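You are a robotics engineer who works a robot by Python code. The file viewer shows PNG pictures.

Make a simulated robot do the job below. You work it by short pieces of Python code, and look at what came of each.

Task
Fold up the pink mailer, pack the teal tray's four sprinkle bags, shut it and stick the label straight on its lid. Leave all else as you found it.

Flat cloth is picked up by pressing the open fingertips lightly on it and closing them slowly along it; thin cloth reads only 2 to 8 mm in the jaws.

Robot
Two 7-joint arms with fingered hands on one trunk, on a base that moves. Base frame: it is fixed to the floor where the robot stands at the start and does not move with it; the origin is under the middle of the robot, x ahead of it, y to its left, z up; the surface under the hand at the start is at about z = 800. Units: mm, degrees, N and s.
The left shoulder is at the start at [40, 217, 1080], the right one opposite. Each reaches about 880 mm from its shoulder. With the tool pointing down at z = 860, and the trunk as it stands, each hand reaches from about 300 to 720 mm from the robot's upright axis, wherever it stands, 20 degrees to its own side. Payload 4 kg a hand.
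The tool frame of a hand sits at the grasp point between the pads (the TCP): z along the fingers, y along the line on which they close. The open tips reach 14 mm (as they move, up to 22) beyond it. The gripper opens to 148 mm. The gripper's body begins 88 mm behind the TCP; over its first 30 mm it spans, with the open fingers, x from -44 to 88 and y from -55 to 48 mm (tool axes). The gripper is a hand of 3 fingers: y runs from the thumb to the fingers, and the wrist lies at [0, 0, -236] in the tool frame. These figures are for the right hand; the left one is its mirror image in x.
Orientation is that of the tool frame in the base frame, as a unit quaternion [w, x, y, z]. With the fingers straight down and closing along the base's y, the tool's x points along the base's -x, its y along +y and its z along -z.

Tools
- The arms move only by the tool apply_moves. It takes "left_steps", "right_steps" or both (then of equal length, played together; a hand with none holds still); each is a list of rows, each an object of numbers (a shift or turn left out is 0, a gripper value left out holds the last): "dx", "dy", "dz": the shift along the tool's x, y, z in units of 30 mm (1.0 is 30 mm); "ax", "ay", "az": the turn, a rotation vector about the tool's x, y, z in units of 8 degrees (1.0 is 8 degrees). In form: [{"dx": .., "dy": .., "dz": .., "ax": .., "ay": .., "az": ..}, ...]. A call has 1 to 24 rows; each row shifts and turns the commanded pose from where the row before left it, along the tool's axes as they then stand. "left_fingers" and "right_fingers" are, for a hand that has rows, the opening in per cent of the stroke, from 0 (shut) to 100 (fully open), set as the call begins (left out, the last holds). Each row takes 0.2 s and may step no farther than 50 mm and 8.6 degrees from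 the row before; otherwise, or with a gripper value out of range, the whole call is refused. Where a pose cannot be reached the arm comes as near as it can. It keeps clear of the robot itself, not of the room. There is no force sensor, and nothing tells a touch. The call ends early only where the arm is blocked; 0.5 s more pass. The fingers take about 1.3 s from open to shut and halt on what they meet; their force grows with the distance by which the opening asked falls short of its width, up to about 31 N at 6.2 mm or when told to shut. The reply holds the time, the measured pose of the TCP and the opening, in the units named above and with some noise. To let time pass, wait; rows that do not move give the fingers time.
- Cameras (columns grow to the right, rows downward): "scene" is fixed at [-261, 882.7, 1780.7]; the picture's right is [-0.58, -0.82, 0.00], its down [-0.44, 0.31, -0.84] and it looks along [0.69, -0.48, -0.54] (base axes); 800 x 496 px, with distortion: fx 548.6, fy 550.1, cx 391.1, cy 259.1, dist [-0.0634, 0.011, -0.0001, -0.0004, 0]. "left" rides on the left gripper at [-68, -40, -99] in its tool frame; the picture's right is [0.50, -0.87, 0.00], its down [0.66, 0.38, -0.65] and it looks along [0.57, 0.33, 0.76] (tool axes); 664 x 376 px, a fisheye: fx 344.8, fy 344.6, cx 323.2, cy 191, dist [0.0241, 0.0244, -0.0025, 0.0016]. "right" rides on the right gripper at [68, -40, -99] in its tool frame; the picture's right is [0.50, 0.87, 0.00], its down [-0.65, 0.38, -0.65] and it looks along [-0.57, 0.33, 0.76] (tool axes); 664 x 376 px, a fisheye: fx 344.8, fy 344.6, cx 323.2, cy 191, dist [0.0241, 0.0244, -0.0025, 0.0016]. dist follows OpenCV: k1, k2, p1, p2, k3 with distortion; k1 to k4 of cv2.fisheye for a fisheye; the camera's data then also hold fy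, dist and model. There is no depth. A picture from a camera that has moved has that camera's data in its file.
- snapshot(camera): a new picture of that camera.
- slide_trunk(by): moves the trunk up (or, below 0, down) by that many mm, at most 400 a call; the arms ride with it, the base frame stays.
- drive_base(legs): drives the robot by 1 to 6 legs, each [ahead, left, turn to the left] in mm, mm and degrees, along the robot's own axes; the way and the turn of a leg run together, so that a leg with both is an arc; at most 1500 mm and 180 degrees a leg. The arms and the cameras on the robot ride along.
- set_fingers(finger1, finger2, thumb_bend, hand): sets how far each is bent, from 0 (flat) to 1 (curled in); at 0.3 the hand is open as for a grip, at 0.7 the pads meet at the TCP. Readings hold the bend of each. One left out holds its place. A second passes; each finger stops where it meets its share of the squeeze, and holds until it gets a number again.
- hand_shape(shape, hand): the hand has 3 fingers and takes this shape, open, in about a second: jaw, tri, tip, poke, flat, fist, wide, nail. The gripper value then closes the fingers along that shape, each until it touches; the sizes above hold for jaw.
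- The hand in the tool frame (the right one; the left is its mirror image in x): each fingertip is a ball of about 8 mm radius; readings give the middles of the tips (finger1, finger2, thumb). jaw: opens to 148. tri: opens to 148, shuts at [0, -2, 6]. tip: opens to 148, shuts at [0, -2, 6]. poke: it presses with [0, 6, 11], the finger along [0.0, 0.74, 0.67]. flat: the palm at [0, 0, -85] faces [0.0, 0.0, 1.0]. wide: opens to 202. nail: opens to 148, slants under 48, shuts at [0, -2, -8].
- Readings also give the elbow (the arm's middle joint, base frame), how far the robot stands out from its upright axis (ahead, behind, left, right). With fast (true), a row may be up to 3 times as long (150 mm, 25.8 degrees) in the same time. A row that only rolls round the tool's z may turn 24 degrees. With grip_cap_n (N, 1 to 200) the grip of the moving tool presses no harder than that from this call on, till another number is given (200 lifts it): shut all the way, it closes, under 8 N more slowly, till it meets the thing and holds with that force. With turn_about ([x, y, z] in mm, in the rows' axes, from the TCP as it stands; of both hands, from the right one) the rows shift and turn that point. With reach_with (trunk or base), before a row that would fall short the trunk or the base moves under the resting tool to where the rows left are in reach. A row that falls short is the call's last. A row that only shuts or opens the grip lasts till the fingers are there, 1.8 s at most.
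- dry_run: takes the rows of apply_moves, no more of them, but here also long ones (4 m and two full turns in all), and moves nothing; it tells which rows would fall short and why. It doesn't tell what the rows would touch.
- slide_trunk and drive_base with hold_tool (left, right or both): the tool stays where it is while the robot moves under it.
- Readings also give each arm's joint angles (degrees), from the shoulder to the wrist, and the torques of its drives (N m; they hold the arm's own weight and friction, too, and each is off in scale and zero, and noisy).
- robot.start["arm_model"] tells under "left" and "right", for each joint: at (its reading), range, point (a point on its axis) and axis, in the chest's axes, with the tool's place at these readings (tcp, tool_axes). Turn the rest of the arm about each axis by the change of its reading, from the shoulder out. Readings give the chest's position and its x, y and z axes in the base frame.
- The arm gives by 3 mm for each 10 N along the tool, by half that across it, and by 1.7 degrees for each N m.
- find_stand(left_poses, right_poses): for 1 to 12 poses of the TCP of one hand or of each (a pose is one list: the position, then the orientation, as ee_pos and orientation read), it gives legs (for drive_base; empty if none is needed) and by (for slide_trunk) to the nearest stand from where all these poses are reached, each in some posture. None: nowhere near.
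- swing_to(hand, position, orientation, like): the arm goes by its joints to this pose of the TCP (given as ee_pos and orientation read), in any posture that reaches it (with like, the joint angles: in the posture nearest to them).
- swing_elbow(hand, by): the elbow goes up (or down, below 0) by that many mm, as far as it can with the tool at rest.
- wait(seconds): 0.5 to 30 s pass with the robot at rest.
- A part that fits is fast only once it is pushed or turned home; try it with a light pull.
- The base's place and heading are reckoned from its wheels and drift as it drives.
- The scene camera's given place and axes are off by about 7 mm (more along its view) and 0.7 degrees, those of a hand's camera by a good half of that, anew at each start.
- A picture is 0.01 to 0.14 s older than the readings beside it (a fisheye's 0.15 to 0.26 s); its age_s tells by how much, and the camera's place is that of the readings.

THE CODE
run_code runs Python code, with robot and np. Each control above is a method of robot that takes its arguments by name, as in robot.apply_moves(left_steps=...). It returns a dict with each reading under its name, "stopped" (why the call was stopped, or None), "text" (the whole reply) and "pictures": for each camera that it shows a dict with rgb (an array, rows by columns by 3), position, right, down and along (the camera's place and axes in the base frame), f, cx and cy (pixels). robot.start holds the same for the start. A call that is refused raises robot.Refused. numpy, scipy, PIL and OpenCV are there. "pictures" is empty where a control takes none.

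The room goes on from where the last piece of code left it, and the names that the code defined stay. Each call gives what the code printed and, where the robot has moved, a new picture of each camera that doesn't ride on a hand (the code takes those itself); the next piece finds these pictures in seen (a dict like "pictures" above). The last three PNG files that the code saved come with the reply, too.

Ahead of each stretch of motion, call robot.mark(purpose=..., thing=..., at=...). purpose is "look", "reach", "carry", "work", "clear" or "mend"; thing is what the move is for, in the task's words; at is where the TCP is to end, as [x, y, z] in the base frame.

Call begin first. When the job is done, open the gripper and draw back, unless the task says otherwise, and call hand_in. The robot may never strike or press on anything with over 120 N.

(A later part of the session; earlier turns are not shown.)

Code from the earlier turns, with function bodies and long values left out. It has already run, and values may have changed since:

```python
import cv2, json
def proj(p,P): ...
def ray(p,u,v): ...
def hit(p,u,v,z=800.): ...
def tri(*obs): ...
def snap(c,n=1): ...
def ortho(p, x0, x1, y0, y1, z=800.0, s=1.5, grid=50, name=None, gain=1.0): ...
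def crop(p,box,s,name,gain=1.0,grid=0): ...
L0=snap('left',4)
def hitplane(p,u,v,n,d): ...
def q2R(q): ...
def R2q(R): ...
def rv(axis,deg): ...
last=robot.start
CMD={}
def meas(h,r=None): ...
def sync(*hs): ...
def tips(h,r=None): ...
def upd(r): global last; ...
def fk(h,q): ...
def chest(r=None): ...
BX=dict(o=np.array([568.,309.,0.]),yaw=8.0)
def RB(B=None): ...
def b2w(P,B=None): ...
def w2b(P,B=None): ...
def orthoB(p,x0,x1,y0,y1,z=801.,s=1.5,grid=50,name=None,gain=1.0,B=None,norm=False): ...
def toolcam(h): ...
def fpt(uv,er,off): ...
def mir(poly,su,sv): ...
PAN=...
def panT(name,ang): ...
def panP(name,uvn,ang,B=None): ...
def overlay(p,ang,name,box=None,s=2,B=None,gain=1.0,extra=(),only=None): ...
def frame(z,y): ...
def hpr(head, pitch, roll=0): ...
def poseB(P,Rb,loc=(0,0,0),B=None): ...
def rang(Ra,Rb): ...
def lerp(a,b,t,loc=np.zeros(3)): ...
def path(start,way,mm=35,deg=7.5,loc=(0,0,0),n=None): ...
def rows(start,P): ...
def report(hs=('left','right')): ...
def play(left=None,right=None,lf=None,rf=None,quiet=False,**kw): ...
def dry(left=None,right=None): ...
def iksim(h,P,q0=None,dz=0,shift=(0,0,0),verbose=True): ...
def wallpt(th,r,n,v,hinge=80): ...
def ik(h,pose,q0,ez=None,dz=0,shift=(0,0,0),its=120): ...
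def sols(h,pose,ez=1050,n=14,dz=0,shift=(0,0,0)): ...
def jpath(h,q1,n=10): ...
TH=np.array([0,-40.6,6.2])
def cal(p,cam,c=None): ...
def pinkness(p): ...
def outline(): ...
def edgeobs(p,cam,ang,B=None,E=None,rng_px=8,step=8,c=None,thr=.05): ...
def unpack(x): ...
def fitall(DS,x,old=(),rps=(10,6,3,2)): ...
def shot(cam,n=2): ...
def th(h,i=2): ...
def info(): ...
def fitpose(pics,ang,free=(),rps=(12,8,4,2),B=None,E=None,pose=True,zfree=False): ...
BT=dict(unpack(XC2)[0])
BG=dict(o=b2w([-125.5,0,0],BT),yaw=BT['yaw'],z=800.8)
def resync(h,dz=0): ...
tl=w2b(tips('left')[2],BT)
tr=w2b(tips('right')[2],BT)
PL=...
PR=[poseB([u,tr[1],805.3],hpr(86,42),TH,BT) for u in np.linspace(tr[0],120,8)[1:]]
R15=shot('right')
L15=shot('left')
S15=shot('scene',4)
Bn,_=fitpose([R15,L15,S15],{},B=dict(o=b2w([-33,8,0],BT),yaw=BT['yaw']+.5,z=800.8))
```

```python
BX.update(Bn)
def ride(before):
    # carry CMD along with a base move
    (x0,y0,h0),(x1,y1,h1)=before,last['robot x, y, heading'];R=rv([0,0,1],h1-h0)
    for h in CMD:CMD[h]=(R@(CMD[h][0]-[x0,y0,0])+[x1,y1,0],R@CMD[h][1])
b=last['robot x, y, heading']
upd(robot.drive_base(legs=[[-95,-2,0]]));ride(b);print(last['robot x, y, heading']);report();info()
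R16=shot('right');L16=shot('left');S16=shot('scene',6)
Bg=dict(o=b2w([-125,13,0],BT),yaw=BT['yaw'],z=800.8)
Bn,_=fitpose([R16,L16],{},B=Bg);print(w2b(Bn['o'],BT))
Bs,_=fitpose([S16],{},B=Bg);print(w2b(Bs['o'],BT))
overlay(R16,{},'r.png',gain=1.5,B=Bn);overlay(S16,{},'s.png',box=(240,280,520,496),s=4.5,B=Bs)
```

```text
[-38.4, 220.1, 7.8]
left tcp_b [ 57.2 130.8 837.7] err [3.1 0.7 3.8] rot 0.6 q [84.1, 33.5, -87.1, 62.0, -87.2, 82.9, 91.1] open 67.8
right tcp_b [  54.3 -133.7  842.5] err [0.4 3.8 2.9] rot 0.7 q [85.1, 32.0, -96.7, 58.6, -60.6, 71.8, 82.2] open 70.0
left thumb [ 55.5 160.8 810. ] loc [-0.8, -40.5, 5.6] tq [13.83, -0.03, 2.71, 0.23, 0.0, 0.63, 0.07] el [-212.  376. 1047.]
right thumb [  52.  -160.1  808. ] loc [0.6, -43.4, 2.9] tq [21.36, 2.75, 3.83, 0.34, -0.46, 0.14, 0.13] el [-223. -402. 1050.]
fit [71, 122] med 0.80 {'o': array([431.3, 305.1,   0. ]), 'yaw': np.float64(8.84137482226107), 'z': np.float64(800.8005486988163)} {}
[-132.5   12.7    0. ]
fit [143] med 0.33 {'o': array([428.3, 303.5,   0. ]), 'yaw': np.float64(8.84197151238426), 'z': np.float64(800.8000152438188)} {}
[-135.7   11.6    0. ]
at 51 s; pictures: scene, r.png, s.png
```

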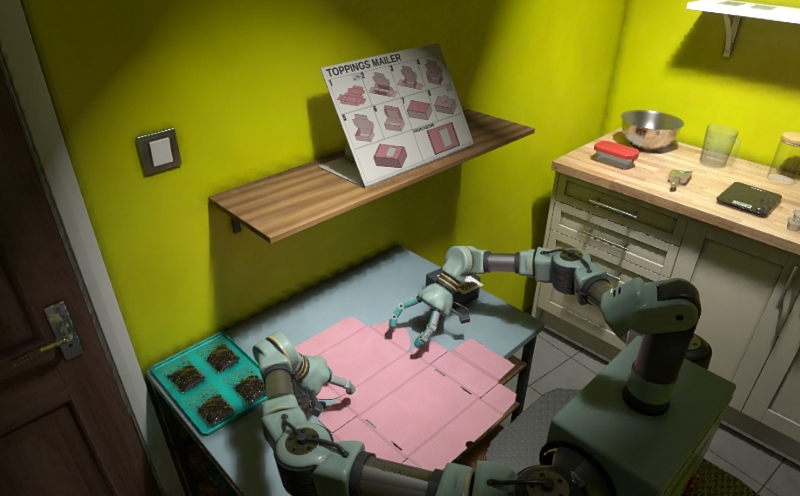

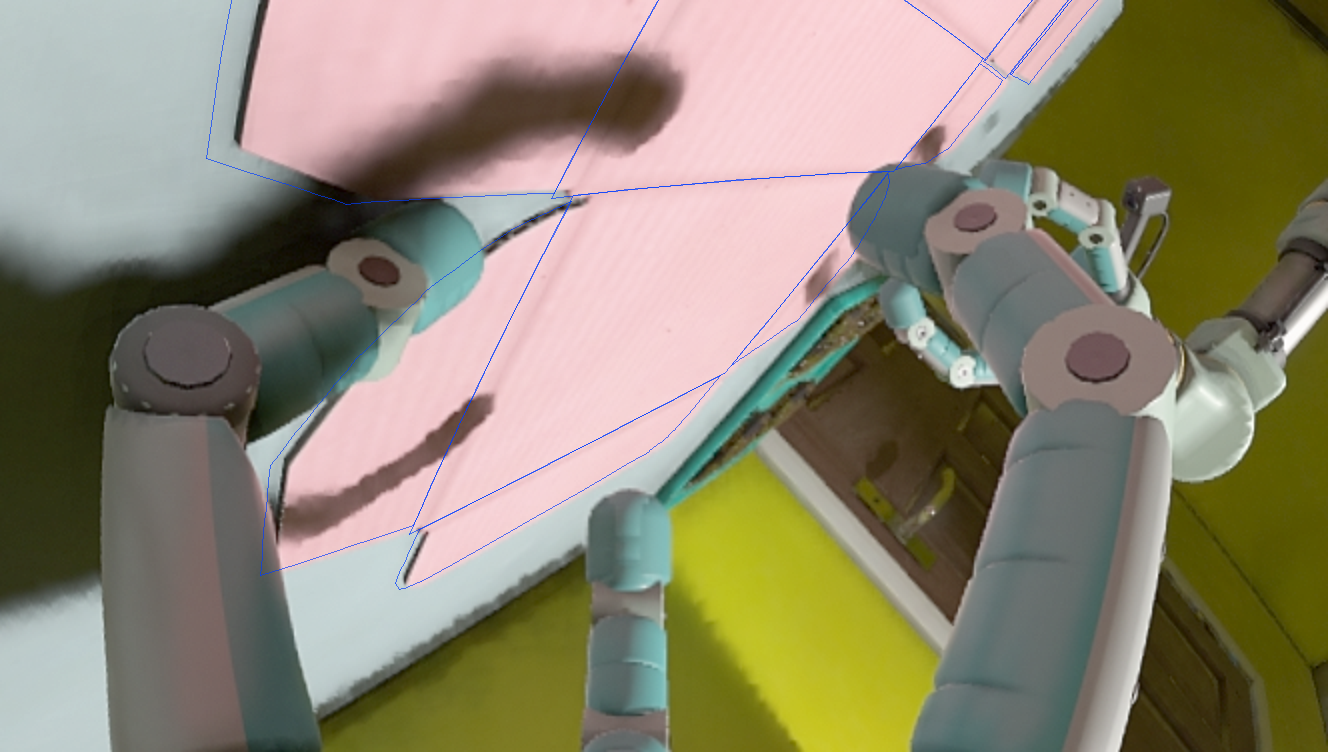

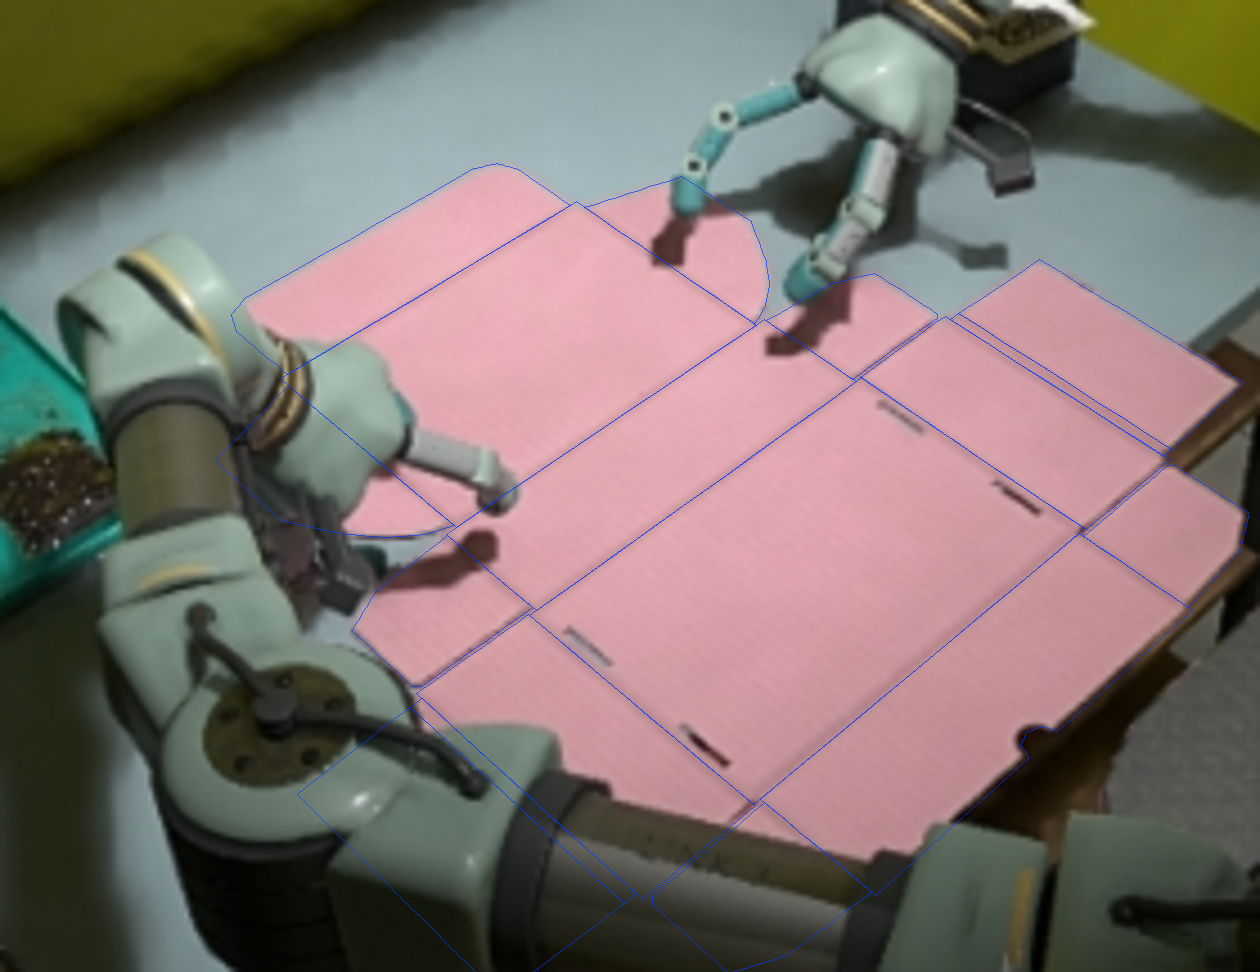

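```python
SOFF=Bn['o']-Bs['o'];BX.update(Bn);BT['o']=BT['o']+SOFF
def shot(cam,n=2):
    p=cal(snap(cam,n),cam)
    if cam=='scene':p['position']=p['position']+SOFF
    return p
lib3='''
def handspheres(h,bend=(.45,.45,.52)):
    s=1 if h=='right' else -1;S=[]
    for nm,e,b in (('f1',(.866*s,.5),bend[0]),('f2',(-.866*s,.5),bend[1]),('th',(0,-1),bend[2])):
        rt=np.interp(b,[.1,.3,.7],[112,82,8]);zt=np.interp(b,[.1,.3,.7],[-14,6,6])
        pip=np.array([np.interp(b,[.1,.3,.5,.7],[73,65,61,44]),np.interp(b,[.1,.3,.5,.7],[-56,-48,-45,-38])])
        tip=np.array([rt,zt]);dip=pip+(tip-pip)*.6+np.array([2 if nm=='th' else 3.5,0])
        ch=[np.array([36,-88.]),pip,dip,tip];rr=[11,11,10,8.5]
        for i in range(3):
            for t in (0,.33,.66):
                a=ch[i]+(ch[i+1]-ch[i])*t;S.append((nm+str(i),[a[0]*e[0],a[0]*e[1],a[1]],rr[i]))
        S.append((nm+'T',[tip[0]*e[0],tip[0]*e[1],tip[1]],8))
        S.append(('palm',[30*e[0],30*e[1],-104],20))
    S+=[('palm',[0,0,-122],38),('neck',[0,0,-160],35),('neck',[0,0,-200],42),('wrist',[0,0,-240],55),('cam',[74*s,-43,-107],20),('cam',[50*s,-29,-115],10),('cam',[62*s,-36,-135],12)]
    return [a[0] for a in S],np.array([a[1] for a in S],float),np.array([a[2] for a in S],float)
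def polydist(P,poly):
    poly=np.array(poly,float);a=poly;b=np.roll(poly,-1,0);ab=b-a
    t=np.clip(((P[:,None,:]-a)*ab).sum(2)/(ab**2).sum(1),0,1);d=np.linalg.norm(P[:,None,:]-(a+t[...,None]*ab),axis=2).min(1)
    ins=np.array([cv2.pointPolygonTest(poly.astype(np.float32),(float(x),float(y)),False)>0 for x,y in P])
    return np.where(ins,0,d)
def clear(h,pose,ang,bend=(.45,.45,.52),lim=8,B=None,skip=(),other=None):
    B=B or BX;N,C,r=handspheres(h,bend);Ww=pose[0]+C@pose[1].T;W=w2b(Ww,B)-[0,0,B['z']];out={}
    def put(n,d):
        for i in np.where(d<lim)[0]:
            k=N[i]+'~'+n
            if N[i] not in skip:out[k]=min(out.get(k,99),round(float(d[i])))
    for n in PAN:
        R,t=panT(n,ang);Lc=(W-t)@R;put(n,np.hypot(polydist(Lc[:,:2],PAN[n][3]),Lc[:,2])-r-1)
    T=w2b(Ww,BT)
    for n,lo,hi in (('table',(-165.5,-450,775),(420,430,799.3)),('disp',(55,-440,799),(185,-305,860)),('tray',(128,213,799),(415,420,820)),('shelf',(165,-900,1160),(430,185,1190))):
        put(n,np.linalg.norm(T-np.clip(T,lo,hi),axis=1)-r)
    if other is not None:
        N2,C2,r2=handspheres('left' if h=='right' else 'right',other[2] if len(other)>2 else (.45,.45,.52));W2=other[0]+C2@other[1].T
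        put('HAND',(np.linalg.norm(Ww[:,None]-W2,axis=2)-r2).min(1)-r)
    return out
'''
exec(lib3);open('lib3.py','w').write(lib3)
HOLD=poseB([5,105,806],hpr(-80,35),TH)
def backway(a):
    r=np.interp(a,[0,30,90],[88,86,62]);return poseB(wallpt(a,r,-10,np.interp(a,[0,90],[-100,-104])),hpr(np.interp(a,[0,30,90,120],[85,88,90,97]),np.interp(a,[0,20,90,120],[28,18,20,26]),np.interp(a,[0,90,120],[0,-62,-80])),TH)
for a in (12,30,50,70,90,105,120):
    ang={'back':a};print(a,clear('right',backway(a),ang),'| L',clear('left',HOLD,ang,skip=('thT','th2')))
```

```text
12 {'th2~back': 7, 'th2~lid': 0, 'thT~lid': 1, 'th1~ebR': 8, 'th0~wR': 8, 'th1~wR': -2, 'th2~wR': 0, 'thT~wR': 7, 'th1~table': -1, 'th2~table': -1, 'thT~table': 1} | L {'th1~floor': 5, 'th1~oL': 0, 'th1~table': 3}
30 {'th2~back': 7, 'th2~lid': 0, 'thT~lid': 1, 'th0~wR': 5, 'th1~wR': 1, 'th2~wR': 1, 'thT~wR': 6} | L {'th1~floor': 5, 'th1~oL': 0, 'th1~table': 3}
50 {'th2~back': 2, 'thT~back': 3, 'th2~lid': 1, 'thT~lid': 1, 'th1~ebR': 7, 'th2~ebR': 5, 'th0~wR': 7, 'th1~wR': 3, 'th2~wR': 1, 'thT~wR': 6} | L {'th1~floor': 5, 'th1~oL': 0, 'th1~table': 3}
70 {'th2~back': 2, 'thT~back': 2, 'th2~lid': 2, 'thT~lid': 2, 'th1~ebR': 7, 'th2~ebR': 4, 'th1~wR': 8, 'th2~wR': 2, 'thT~wR': 6} | L {'th1~floor': 5, 'th1~oL': 0, 'th1~table': 3}
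90 {'th2~back': 2, 'thT~back': 2, 'th2~lid': 5, 'thT~lid': 6, 'th2~ebR': 5, 'th2~wR': 6} | L {'th1~floor': 5, 'th1~oL': 0, 'th1~table': 3}
105 {'th2~back': 3, 'thT~back': 2, 'f21~lid': 4, 'th2~lid': 6, 'thT~lid': 6, 'th2~ebR': 6, 'f20~wR': -4, 'f21~wR': 2, 'palm~wR': -5, 'th2~wR': 7} | L {'th1~floor': 5, 'f21~back': 0, 'f22~back': -10, 'f2T~back': -3, 'f20~lid': 5, 'f21~lid': -10, 'f22~lid': -10, 'f2T~lid': 1, 'f20~wL': -6, 'f21~wL': -9, 'palm~wL': 7, 'th1~oL': 0, 'th1~table': 3}
120 {'th2~back': 4, 'thT~back': 2, 'f21~lid': -6, 'f22~lid': -1, 'f2T~lid': 8, 'th2~lid': 8, 'thT~lid': 6, 'th2~ebR': 7, 'f20~wR': -8, 'f21~wR': -12, 'f22~wR': 4, 'palm~wR': 2} | L {'th1~floor': 5, 'f22~back': 4, 'f2T~back': 2, 'f22~lid': 5, 'f2T~lid': 5, 'f20~wL': -3, 'palm~wL': -16, 'neck~wL': 6, 'th1~oL': 0, 'th1~table': 3}
at 51 s; pictures: none, as the robot has not moved
```

```python
def minclear(h,pose,angs,bend,skip):
    v=[x for a in angs for x in clear(h,pose,a,bend,lim=25,skip=skip).values()];return min(v) if v else 25
res=[]
for b in (.52,.68):
  loc=np.array([0,-np.interp(b,[.3,.7],[82,8]),6])
  for hd in (-80,-65,-50,-35):
    for p in (35,42,50):
        P=poseB([-8,105,809],hpr(hd,p),loc)
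        res.append((minclear('left',P,[{'back':105},{'back':120,'lid':10}],(b,b,b),('thT','th2','th1')),b,hd,p,clear('left',P,{},(b,b,b),skip=('thT',))))
for r in sorted(res,key=lambda r:-r[0])[:8]:print(r)
res=[]
for hd in (85,92,99,106):
  for p in (15,22,30):
    for ro in (-70,-85,-100):
        P=poseB(wallpt(120,64,-9,-104),hpr(hd,p,ro),TH);res.append((minclear('right',P,[{'back':120}],(.45,.45,.52),('thT','th2')),hd,p,ro))
print(sorted(res)[::-1][:10])
```

```text
(12, 0.68, -35, 42, {'th1~floor': -2, 'th2~floor': -3, 'th1~oL': -2, 'th2~oL': -1, 'th1~table': 2, 'th2~table': 0})
(9, 0.68, -50, 42, {'th1~floor': 0, 'th2~floor': -3, 'th1~oL': -2, 'th2~oL': -2, 'th1~table': 1, 'th2~table': 0})
(9, 0.68, -35, 50, {'th1~floor': 3, 'th2~floor': -2, 'th1~oL': 3, 'th2~oL': 2, 'th1~table': 7, 'th2~table': 1})
(6, 0.68, -65, 35, {'th1~floor': 1, 'th2~floor': -5, 'th0~oL': 6, 'th1~oL': -6, 'th2~oL': -5, 'th1~table': -4, 'th2~table': -3})
(6, 0.68, -50, 35, {'th1~floor': -3, 'th2~floor': -5, 'th0~oL': 6, 'th1~oL': -6, 'th2~oL': -5, 'th1~table': -4, 'th2~table': -3})
(6, 0.68, -35, 35, {'th1~floor': -6, 'th2~floor': -5, 'th0~oL': 6, 'th1~oL': -6, 'th2~oL': -3, 'th1~table': -1, 'th2~table': -3})
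(-2, 0.68, -50, 50, {'th1~floor': 4, 'th2~floor': -2, 'th1~oL': 3, 'th2~oL': 1, 'th1~table': 5, 'th2~table': 1})
(-3, 0.68, -80, 35, {'th1~floor': 4, 'th2~floor': -4, 'th0~oL': 6, 'th1~oL': -6, 'th2~oL': -5, 'th1~table': -4, 'th2~table': -3})
[(-3, 92, 15, -85), (-3, 85, 15, -85), (-4, 106, 22, -100), (-4, 99, 30, -100), (-4, 99, 22, -100), (-4, 92, 30, -100), (-4, 92, 22, -100), (-4, 85, 30, -100), (-4, 85, 22, -100), (-6, 85, 22, -85)]
at 51 s; pictures: none, as the robot has not moved
```

```python
resync('left',0);resync('right',0)
TL=np.array([0,-22,6.]);RH=hpr(-55,48)
robot.mark(purpose='reach',thing='pink mailer',at=[float(x) for x in poseB([-62,100,802],RH,TL)[0]])
tl=th('left');tr=th('right')
PL=path(CMD['left'],[(CMD['left'][0]+[0,0,18],CMD['left'][1]),poseB([-45,108,828],RH,TL),poseB([-62,100,816],RH,TL)],loc=TL,mm=28)
o=iksim('left',PL)
PR=path(CMD['right'],[poseB([158,-163,813],hpr(85,40),TH),poseB([170,-172,811],hpr(85,30),TH)],loc=TH,n=5)
play(PL,PR,lf=20);info();print(last['left_fingertips'])
```

```text
left [ 85.  35. -86.  64. -88.  83.  94.] e 0.0 elb [-112.  380. 1055.] wr [ 143.  265. 1048.]
left [ 83.  40. -84.  78. -90.  76. 108.] e 0.0 elb [-132.  411. 1047.] wr [ 105.  263. 1044.]
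left [ 81.  45. -83.  89. -94.  70. 122.] e 0.0 elb [-150.  435. 1041.] wr [  67.  259. 1041.]
left [  79.   49.  -81.  100. -100.   66.  135.] e 0.0 elb [-167.  453. 1034.] wr [  29.  255. 1037.]
left [  73.   51.  -75.  109. -109.   66.  148.] e 0.0 elb [-184.  466. 1016.] wr [  -9.  249. 1034.]
left [  61.   51.  -61.  118. -122.   74.  156.] e 0.0 elb [-202.  469.  974.] wr [ -47.  243. 1030.]
left [  45.   46.  -41.  126. -137.   91.  156.] e 0.0 elb [-221.  449.  908.] wr [ -85.  236. 1026.]
left [  35.   40.  -29.  134. -150.  105.  155.] e 0.0 elb [-239.  423.  860.] wr [-122.  228. 1023.]
left [  31.   38.  -28.  138. -156.  108.  156.] e 0.0 elb [-252.  413.  839.] wr [-145.  219. 1010.]
left [  31.   38.  -28.  138. -156.  108.  156.] e 0.0 elb [-252.  413.  839.] wr [-145.  219. 1010.]
worst 0.0
left tcp_b [-58.9  92.1 831.7] err [-4.   2.2 -3.5] rot 0.6 q [40.7, 48.7, -45.1, 140.4, -149.6, 90.0, 173.3] open 29.8
right tcp_b [ 171.6 -157.5  851.7] err [ 0.3 -0.4  2.4] rot 0.8 q [79.4, 31.0, -90.1, 45.2, -53.6, 82.1, 65.8] open 71.5
left thumb [-66.  103.1 811.7] loc [0.4, -23.2, 6.0] tq [11.21, 5.64, 5.35, 1.7, -0.14, -0.61, 0.03] el [-241.  463.  899.]
right thumb [ 170.7 -173.1  807.9] loc [-0.5, -45.8, 7.8] tq [20.22, 1.87, 2.63, 0.24, -0.44, -0.69, 0.03] el [-120. -397. 1020.]
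[[-18.8, 11.1, 5.5], [19.1, 11.6, 4.1], [0.4, -23.2, 6.0]]
at 54 s; pictures: scene
```

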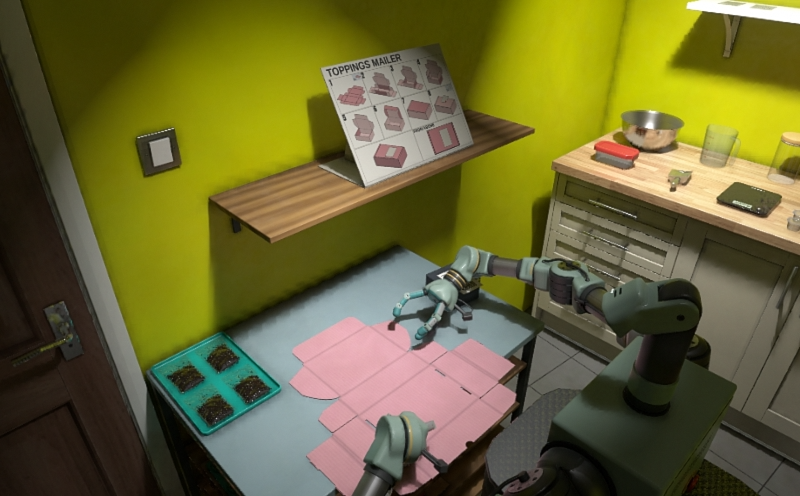

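```python
R17=shot('right');L17=shot('left');S17=shot('scene',6)
overlay(R17,{},'r.png',gain=1.5);overlay(L17,{},'l.png',gain=1.5);crop(S17,(380,270,490,360),10,'s.png',gain=1.5)
print(last['right_bend'],last['right_fingertips'])
```

```text
[0.45, 0.45, 0.53] [[46.7, 26.8, 6.4], [-47.3, 27.0, 5.5], [-0.5, -45.8, 7.8]]
at 54 s; pictures: r.png, l.png, s.png
```

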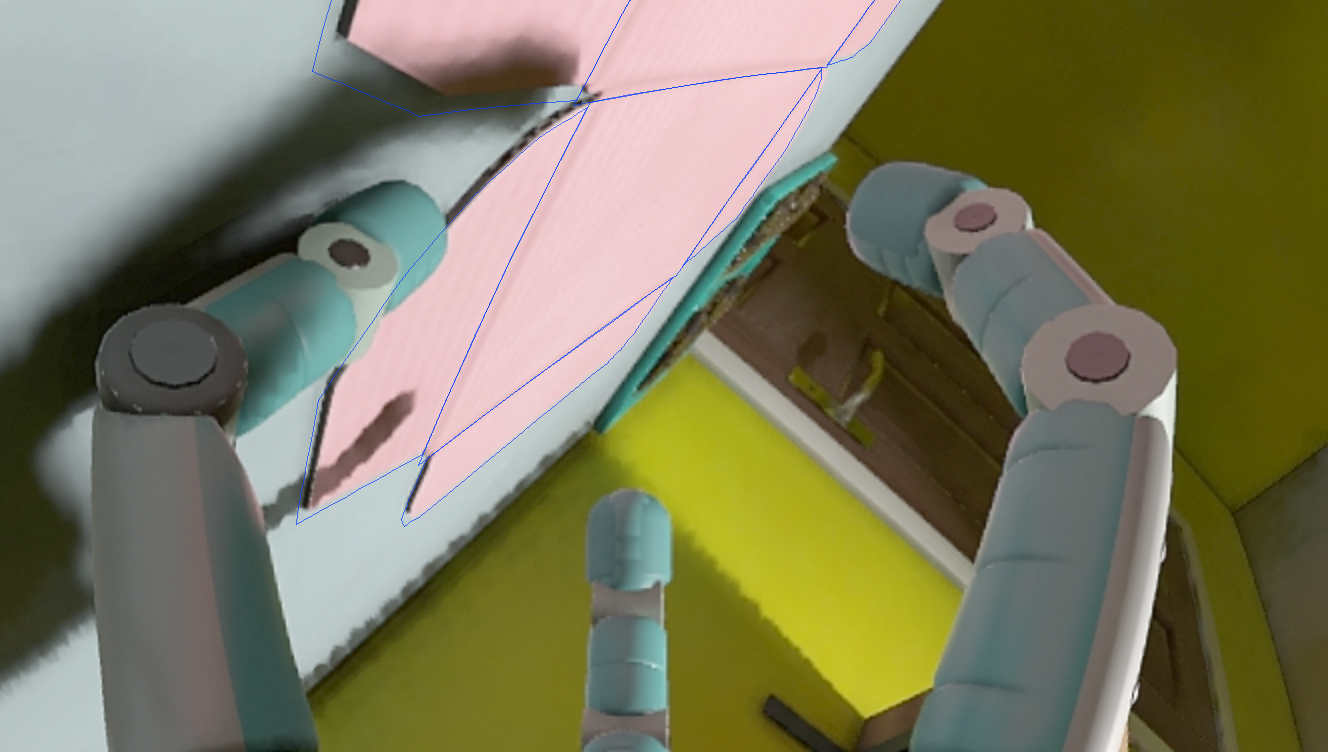

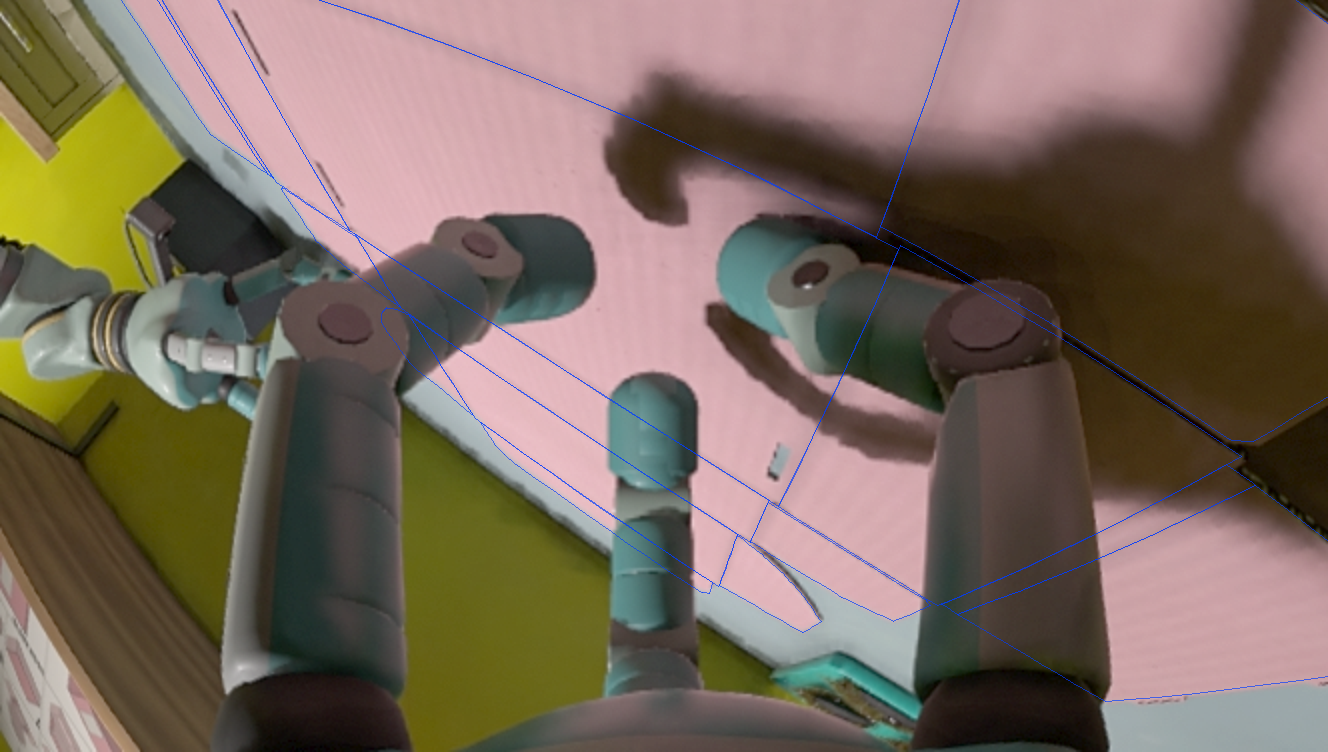

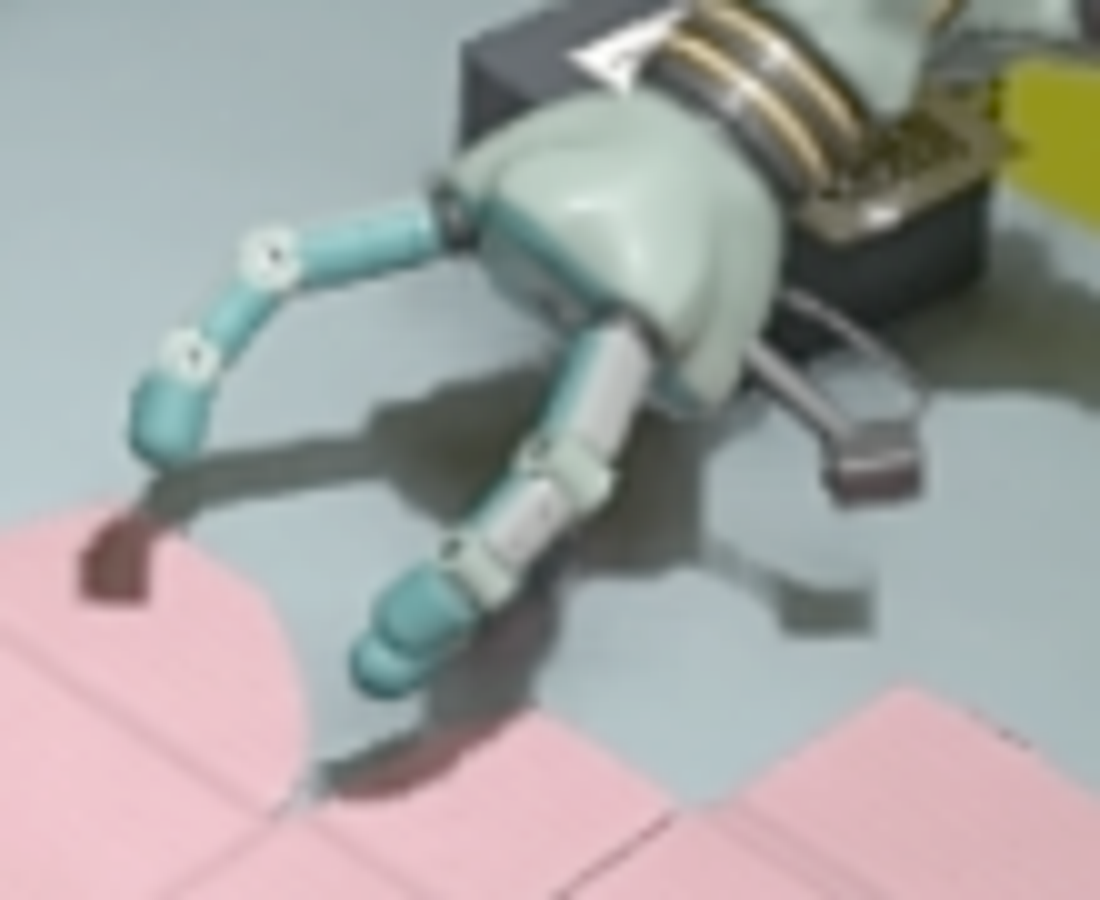

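```python
TL=np.array([0,-23.2,6.]);TR=np.array([0,-45,7.5]);RH=hpr(-68,48)
robot.mark(purpose='work',thing='pink mailer',at=[float(x) for x in poseB([-63,100,801],RH,TL)[0]])
resync('left',0)
PL=path(CMD['left'],[poseB([-64,101,808],RH,TL)],loc=TL,n=3)+[poseB([-64,101,z],RH,TL) for z in (805,803,801)]
PR=[(CMD['right'][0]+[0,0,1.5],CMD['right'][1])]
play(PL,PR);info()
R18=shot('right');L18=shot('left');S18=shot('scene',6)
overlay(R18,{},'r.png',gain=1.5);overlay(L18,{},'l.png',gain=1.5);overlay(S18,{},'s.png',box=(260,280,540,496),s=4.5)
```

```text
left tcp_b [-56.8  86.3 825.4] err [ 2.3 -2.5  4.4] rot 0.6 q [39.5, 47.8, -41.8, 133.0, -135.9, 86.5, 154.1] open 28.5
right tcp_b [ 171.4 -156.4  852.8] err [0.1 0.8 2. ] rot 0.8 q [79.6, 31.0, -90.1, 45.3, -53.6, 82.0, 66.0] open 72.7
left thumb [-60.7  97.1 807.4] loc [0.2, -20.6, 5.6] tq [9.14, 5.28, 3.87, 0.72, -0.14, -0.06, -0.01] el [-244.  459.  894.]
right thumb [ 169.5 -172.3  808.4] loc [0.7, -46.6, 7.8] tq [21.4, 1.97, 3.86, 0.22, -0.1, -0.28, 0.04] el [-121. -398. 1023.]
at 56 s; pictures: scene, r.png, l.png, s.png
```

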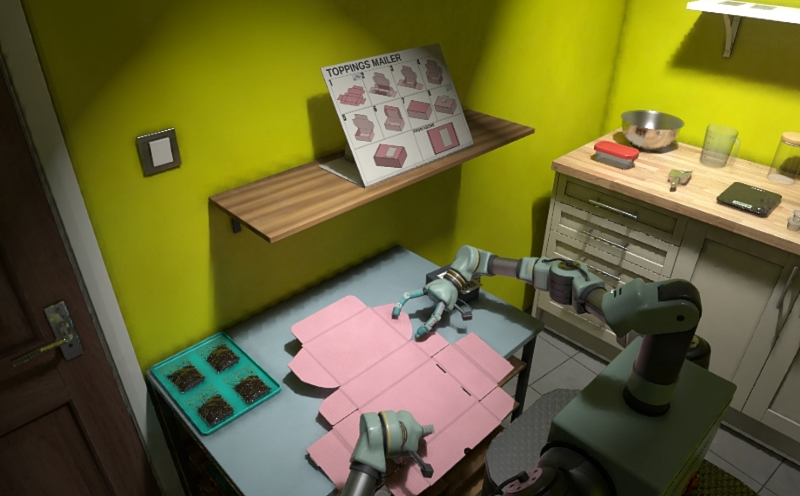

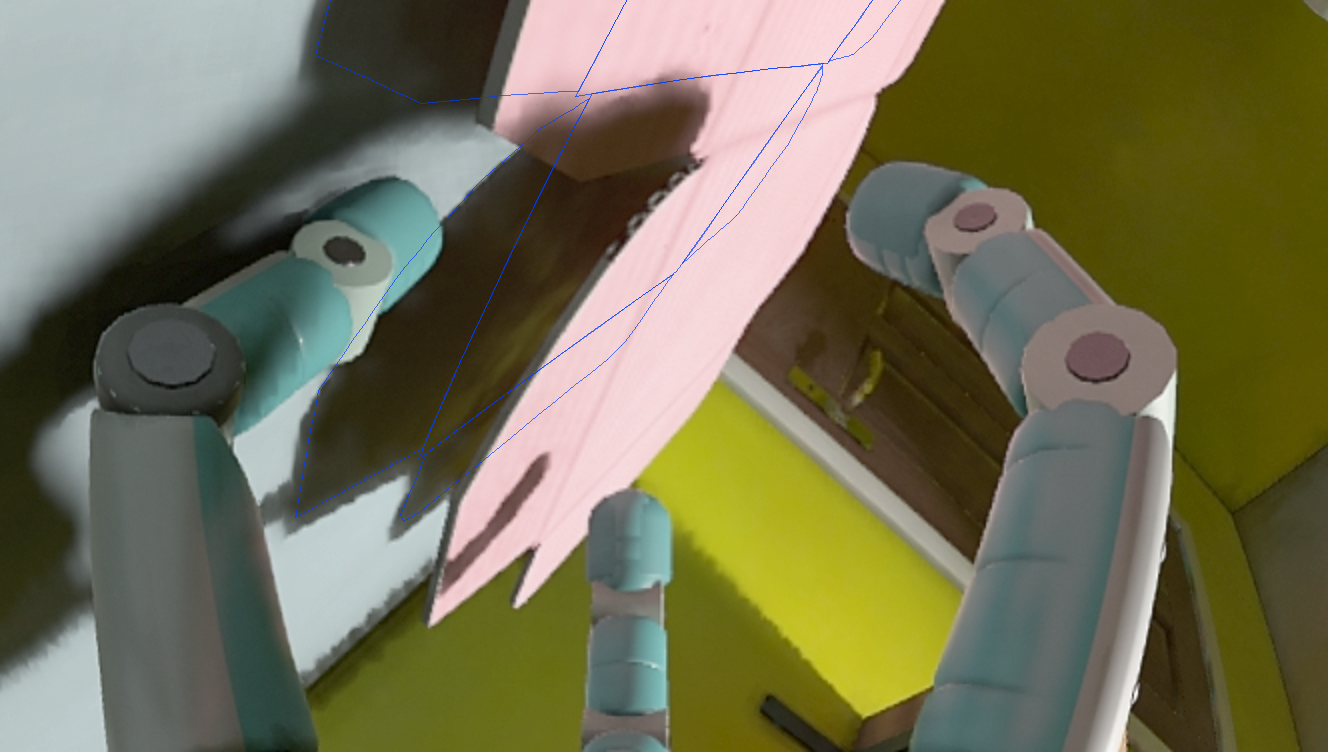

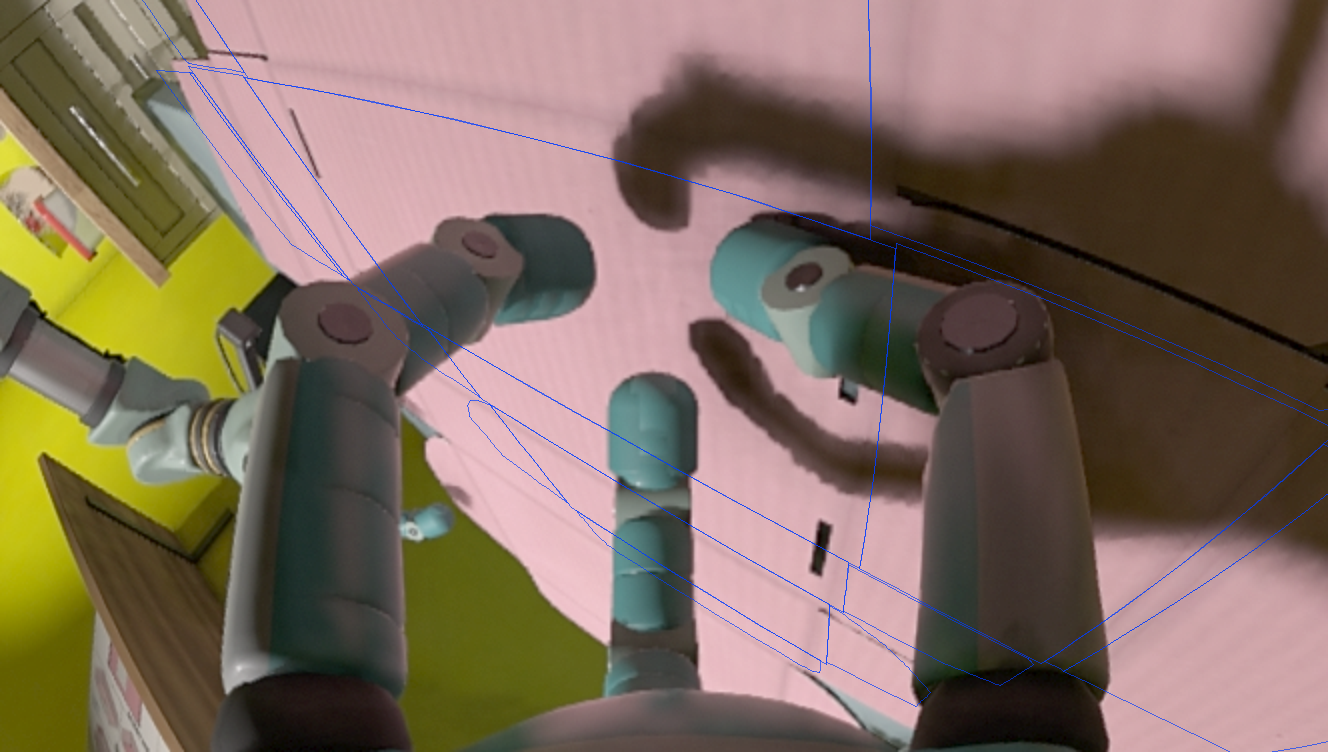

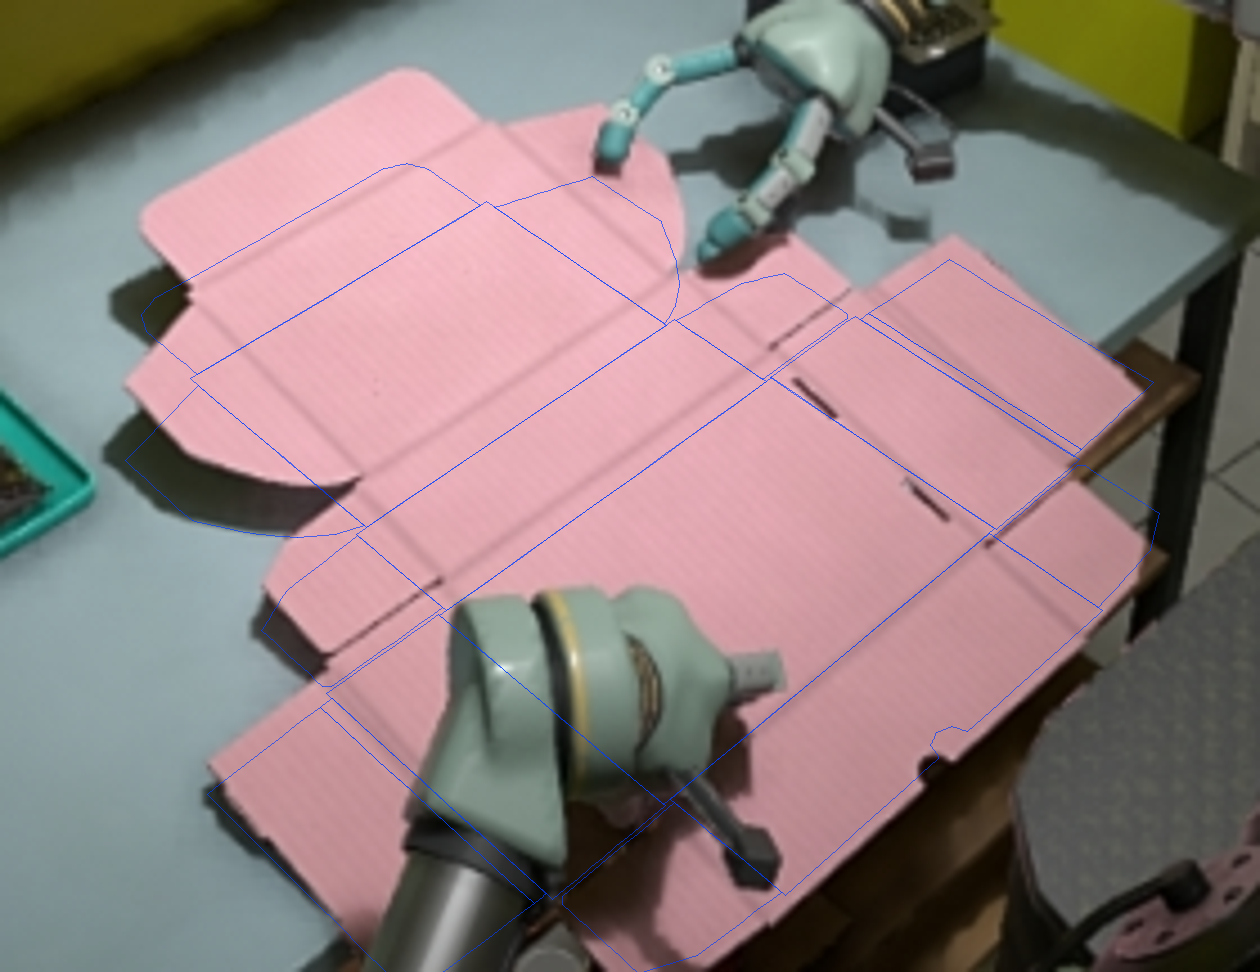

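```python
TR=np.array([0,-46.3,7.8])
resync('right',1.0)
robot.mark(purpose='reach',thing='pink mailer',at=[float(x) for x in poseB([166,-103,809],hpr(88,28),TR)[0]])
play(None,path(CMD['right'],[poseB([168,-150,809],hpr(87,29),TR),poseB([166,-103,809],hpr(88,28),TR)],loc=TR,mm=14));info()
TL=np.array([0,-21,5.6]);bl=(.625,.625,.625);res=[]
for (u,v) in ((25,20),(10,20),(-5,20),(10,60)):
  for hd in (-68,-50,-35):
    for ro in (0,25,45):
        P=poseB([u,v,809],hpr(hd,48,ro),TL)
        q,e,el=ik('left',P,last['left_joint angles'],1000,its=50)
        res.append((u,v,hd,ro,[minclear('left',P,[{'back':a}],bl,('thT','th2','th1','f1T','f12','f11')) for a in (95,110,120)],round(e,1),q.round().tolist(),int(el[2])))
for r in res:
    if r[5]<1 and r[4][0]>0:print(r)
R19=shot('right');crop(R19,(0,0,664,376),2,'r.png',gain=1.5)
```

```text
right tcp_b [167.6 -91.9 854.5] err [ 1.1 -3.8  1. ] rot 0.5 q [78.8, 26.4, -88.9, 48.1, -52.8, 77.2, 69.6] open 73.2
left thumb [-61.6  97.9 805.2] loc [0.3, -22.7, 5.8] tq [9.14, 6.31, 3.99, 0.94, 0.02, 0.21, 0.02] el [-242.  459.  892.]
right thumb [ 168.  -107.2  808.2] loc [-0.6, -48.1, 8.1] tq [19.84, 0.7, 3.15, 1.28, 0.12, 0.09, 0.06] el [-110. -371. 1015.]
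(25, 20, -68, 25, [12, -11, -35], np.float64(0.0), [71.0, 40.0, -80.0, 114.0, -125.0, 61.0, 146.0], 990)
(25, 20, -68, 45, [23, -1, -28], np.float64(0.0), [73.0, 41.0, -83.0, 116.0, -125.0, 58.0, 129.0], 998)
(25, 20, -50, 0, [1, -12, -20], np.float64(0.4), [49.0, 30.0, -50.0, 120.0, -159.0, 95.0, 171.0], 879)
(25, 20, -50, 25, [11, -11, -16], np.float64(0.0), [64.0, 37.0, -73.0, 122.0, -151.0, 77.0, 167.0], 954)
(25, 20, -50, 45, [23, 2, -11], np.float64(0.0), [70.0, 38.0, -81.0, 123.0, -150.0, 72.0, 155.0], 979)
(10, 20, -68, 0, [10, -11, -30], np.float64(0.0), [65.0, 40.0, -71.0, 116.0, -129.0, 68.0, 167.0], 962)
(10, 20, -68, 25, [24, 3, -22], np.float64(0.0), [71.0, 41.0, -80.0, 118.0, -127.0, 62.0, 148.0], 988)
(10, 20, -68, 45, [23, 14, -15], np.float64(0.0), [73.0, 42.0, -83.0, 119.0, -127.0, 59.0, 132.0], 997)
(10, 20, -50, 0, [16, -5, -10], np.float64(0.3), [47.0, 30.0, -49.0, 124.0, -161.0, 98.0, 171.0], 871)
(10, 20, -50, 25, [24, 3, -10], np.float64(0.0), [63.0, 37.0, -72.0, 125.0, -153.0, 79.0, 169.0], 950)
(10, 20, -50, 45, [23, 16, -2], np.float64(0.0), [69.0, 38.0, -81.0, 126.0, -153.0, 74.0, 156.0], 976)
(-5, 20, -68, 0, [20, 4, -17], np.float64(0.0), [63.0, 40.0, -70.0, 119.0, -131.0, 70.0, 168.0], 956)
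(-5, 20, -68, 25, [24, 17, -9], np.float64(0.0), [70.0, 42.0, -79.0, 121.0, -130.0, 63.0, 151.0], 985)
(-5, 20, -68, 45, [23, 23, -1], np.float64(0.0), [72.0, 43.0, -84.0, 122.0, -130.0, 60.0, 134.0], 995)
(-5, 20, -50, 25, [24, 17, -1], np.float64(0.0), [63.0, 38.0, -72.0, 128.0, -156.0, 82.0, 170.0], 946)
(-5, 20, -50, 45, [23, 23, 11], np.float64(0.0), [69.0, 39.0, -81.0, 129.0, -155.0, 76.0, 158.0], 973)
(10, 60, -68, 0, [10, -11, -29], np.float64(0.0), [65.0, 46.0, -72.0, 116.0, -123.0, 65.0, 162.0], 974)
(10, 60, -68, 25, [24, 3, -20], np.float64(0.0), [70.0, 47.0, -79.0, 118.0, -122.0, 60.0, 142.0], 993)
(10, 60, -68, 45, [23, 20, -13], np.float64(0.0), [71.0, 48.0, -81.0, 120.0, -122.0, 58.0, 125.0], 998)
(10, 60, -50, 0, [16, -5, -10], np.float64(0.5), [47.0, 37.0, -48.0, 125.0, -154.0, 92.0, 171.0], 885)
(10, 60, -50, 25, [24, 3, -10], np.float64(0.0), [62.0, 44.0, -71.0, 126.0, -148.0, 75.0, 166.0], 957)
(10, 60, -50, 45, [23, 16, -2], np.float64(0.0), [68.0, 45.0, -79.0, 128.0, -148.0, 70.0, 152.0], 980)
at 58 s; pictures: scene, r.png
```

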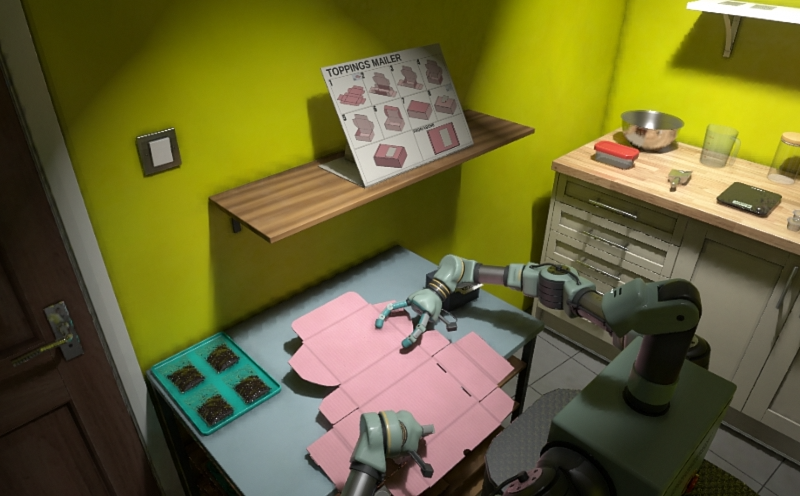

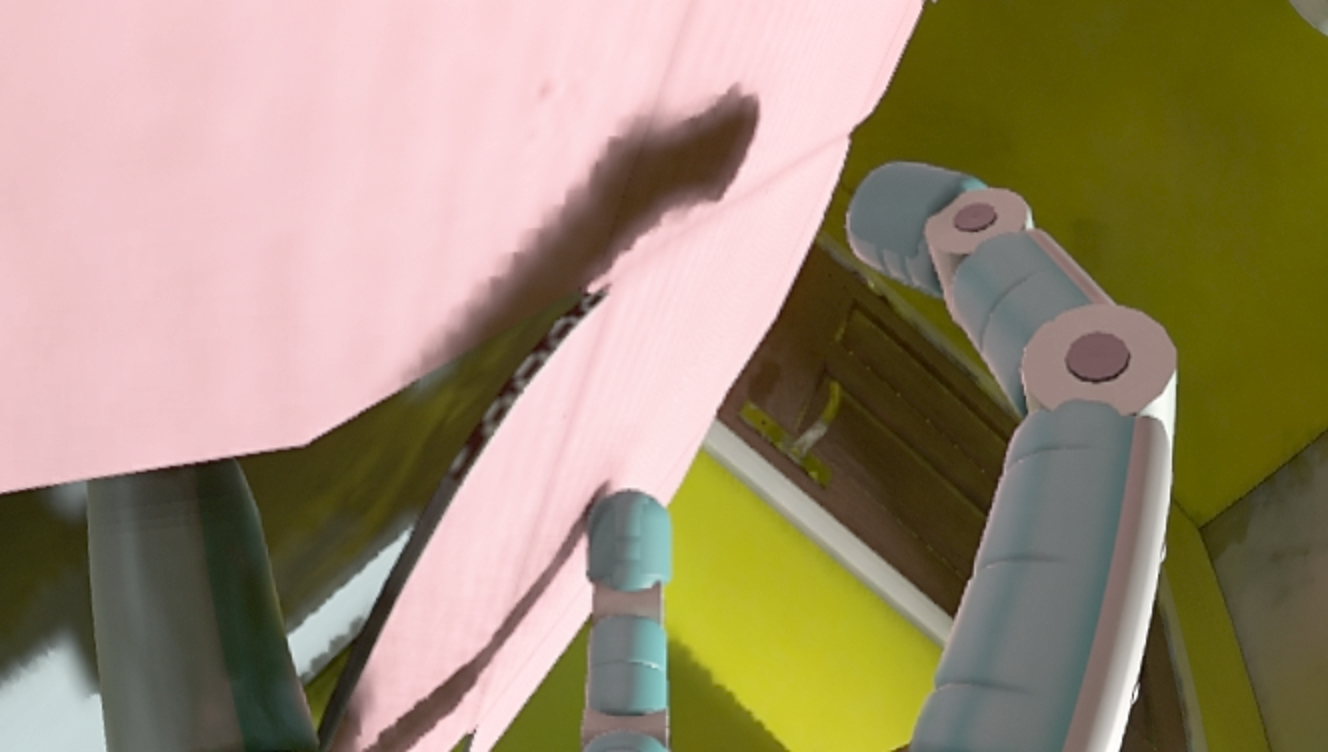

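```python
RH=hpr(-56,48,40);HOLD=poseB([12,30,803],RH,TL);print(clear('left',HOLD,{},bl))
resync('left',0)
PL=path(CMD['left'],[(CMD['left'][0]+[0,0,16],CMD['left'][1]),poseB([5,38,828],RH,TL),poseB([12,30,818],RH,TL)],loc=TL,mm=25)+[poseB([12,30,z],RH,TL) for z in (812,807,803)]
o=iksim('left',PL,verbose=False);print(max(x[1] for x in o),o[-1][0])
robot.mark(purpose='reach',thing='pink mailer',at=[float(x) for x in HOLD[0]])
play(PL,None);info()
TR=np.array([0,-44,7.])
def backway(a,n=-11):
    r=np.interp(a,[0,30,90],[88,86,62]);return poseB(wallpt(a,r,n,np.interp(a,[0,90],[-101,-103])),hpr(np.interp(a,[0,30,90,120],[88,88,90,92]),np.interp(a,[12,25,90,120],[28,18,18,18]),np.interp(a,[12,90,120],[0,-62,-85])),TR)
robot.mark(purpose='work',thing='pink mailer',at=[float(x) for x in backway(100)[0]])
PR=[backway(a) for a in (16,21,27,34,42,50)]
o=iksim('right',PR,verbose=False);print(max(x[1] for x in o))
play(None,PR);info()
R20=shot('right');L20=shot('left');S20=shot('scene',4)
overlay(L20,{'back':50},'l.png',gain=1.5);overlay(S20,{'back':50},'s.png',box=(260,240,540,496),s=4)
```

```text
{'f12~floor': 3, 'f1T~floor': 1, 'th1~floor': 1, 'th2~floor': -7, 'thT~floor': -8, 'f12~table': 6, 'f1T~table': 4, 'th1~table': 3, 'th2~table': -5, 'thT~table': -5}
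1.9155024313377885e-07 [  55.5   37.9  -62.6  123.5 -148.5   80.8  138.5]
left tcp_b [  7.7  18.9 822.5] err [2.3 3.2 4.6] rot 1.5 q [52.6, 36.3, -58.1, 125.1, -152.5, 86.4, 134.8] open 28.7
left thumb [ 12.8  30.5 811. ] loc [-0.3, -16.6, 4.1] tq [7.8, 1.24, 0.03, 0.16, 1.06, 1.13, 0.11] el [-173.  396.  904.]
right thumb [ 167.2 -106.4  808.9] loc [0.2, -47.1, 7.9] tq [21.69, -0.11, 3.85, 0.74, 0.39, 0.43, 0.04] el [-107. -370. 1014.]
1.3179019237627565e-07
right tcp_b [115.4 -98.9 890.2] err [-1.1 -2.4 -1.8] rot 1.0 q [72.1, 37.1, -77.9, 67.8, -50.6, 71.0, 44.4] open 94.9
left thumb [ 13.9  29.2 812.1] loc [0.4, -19.8, 5.9] tq [5.93, 4.04, -0.52, -2.72, 0.15, 1.76, 0.04] el [-172.  395.  906.]
right thumb [ 152.  -110.   828.3] loc [0.1, -72.3, 8.4] tq [23.44, 1.0, 6.24, 2.05, 1.55, 1.05, 0.07] el [-151. -430.  991.]
at 64 s; pictures: scene, l.png, s.png
```

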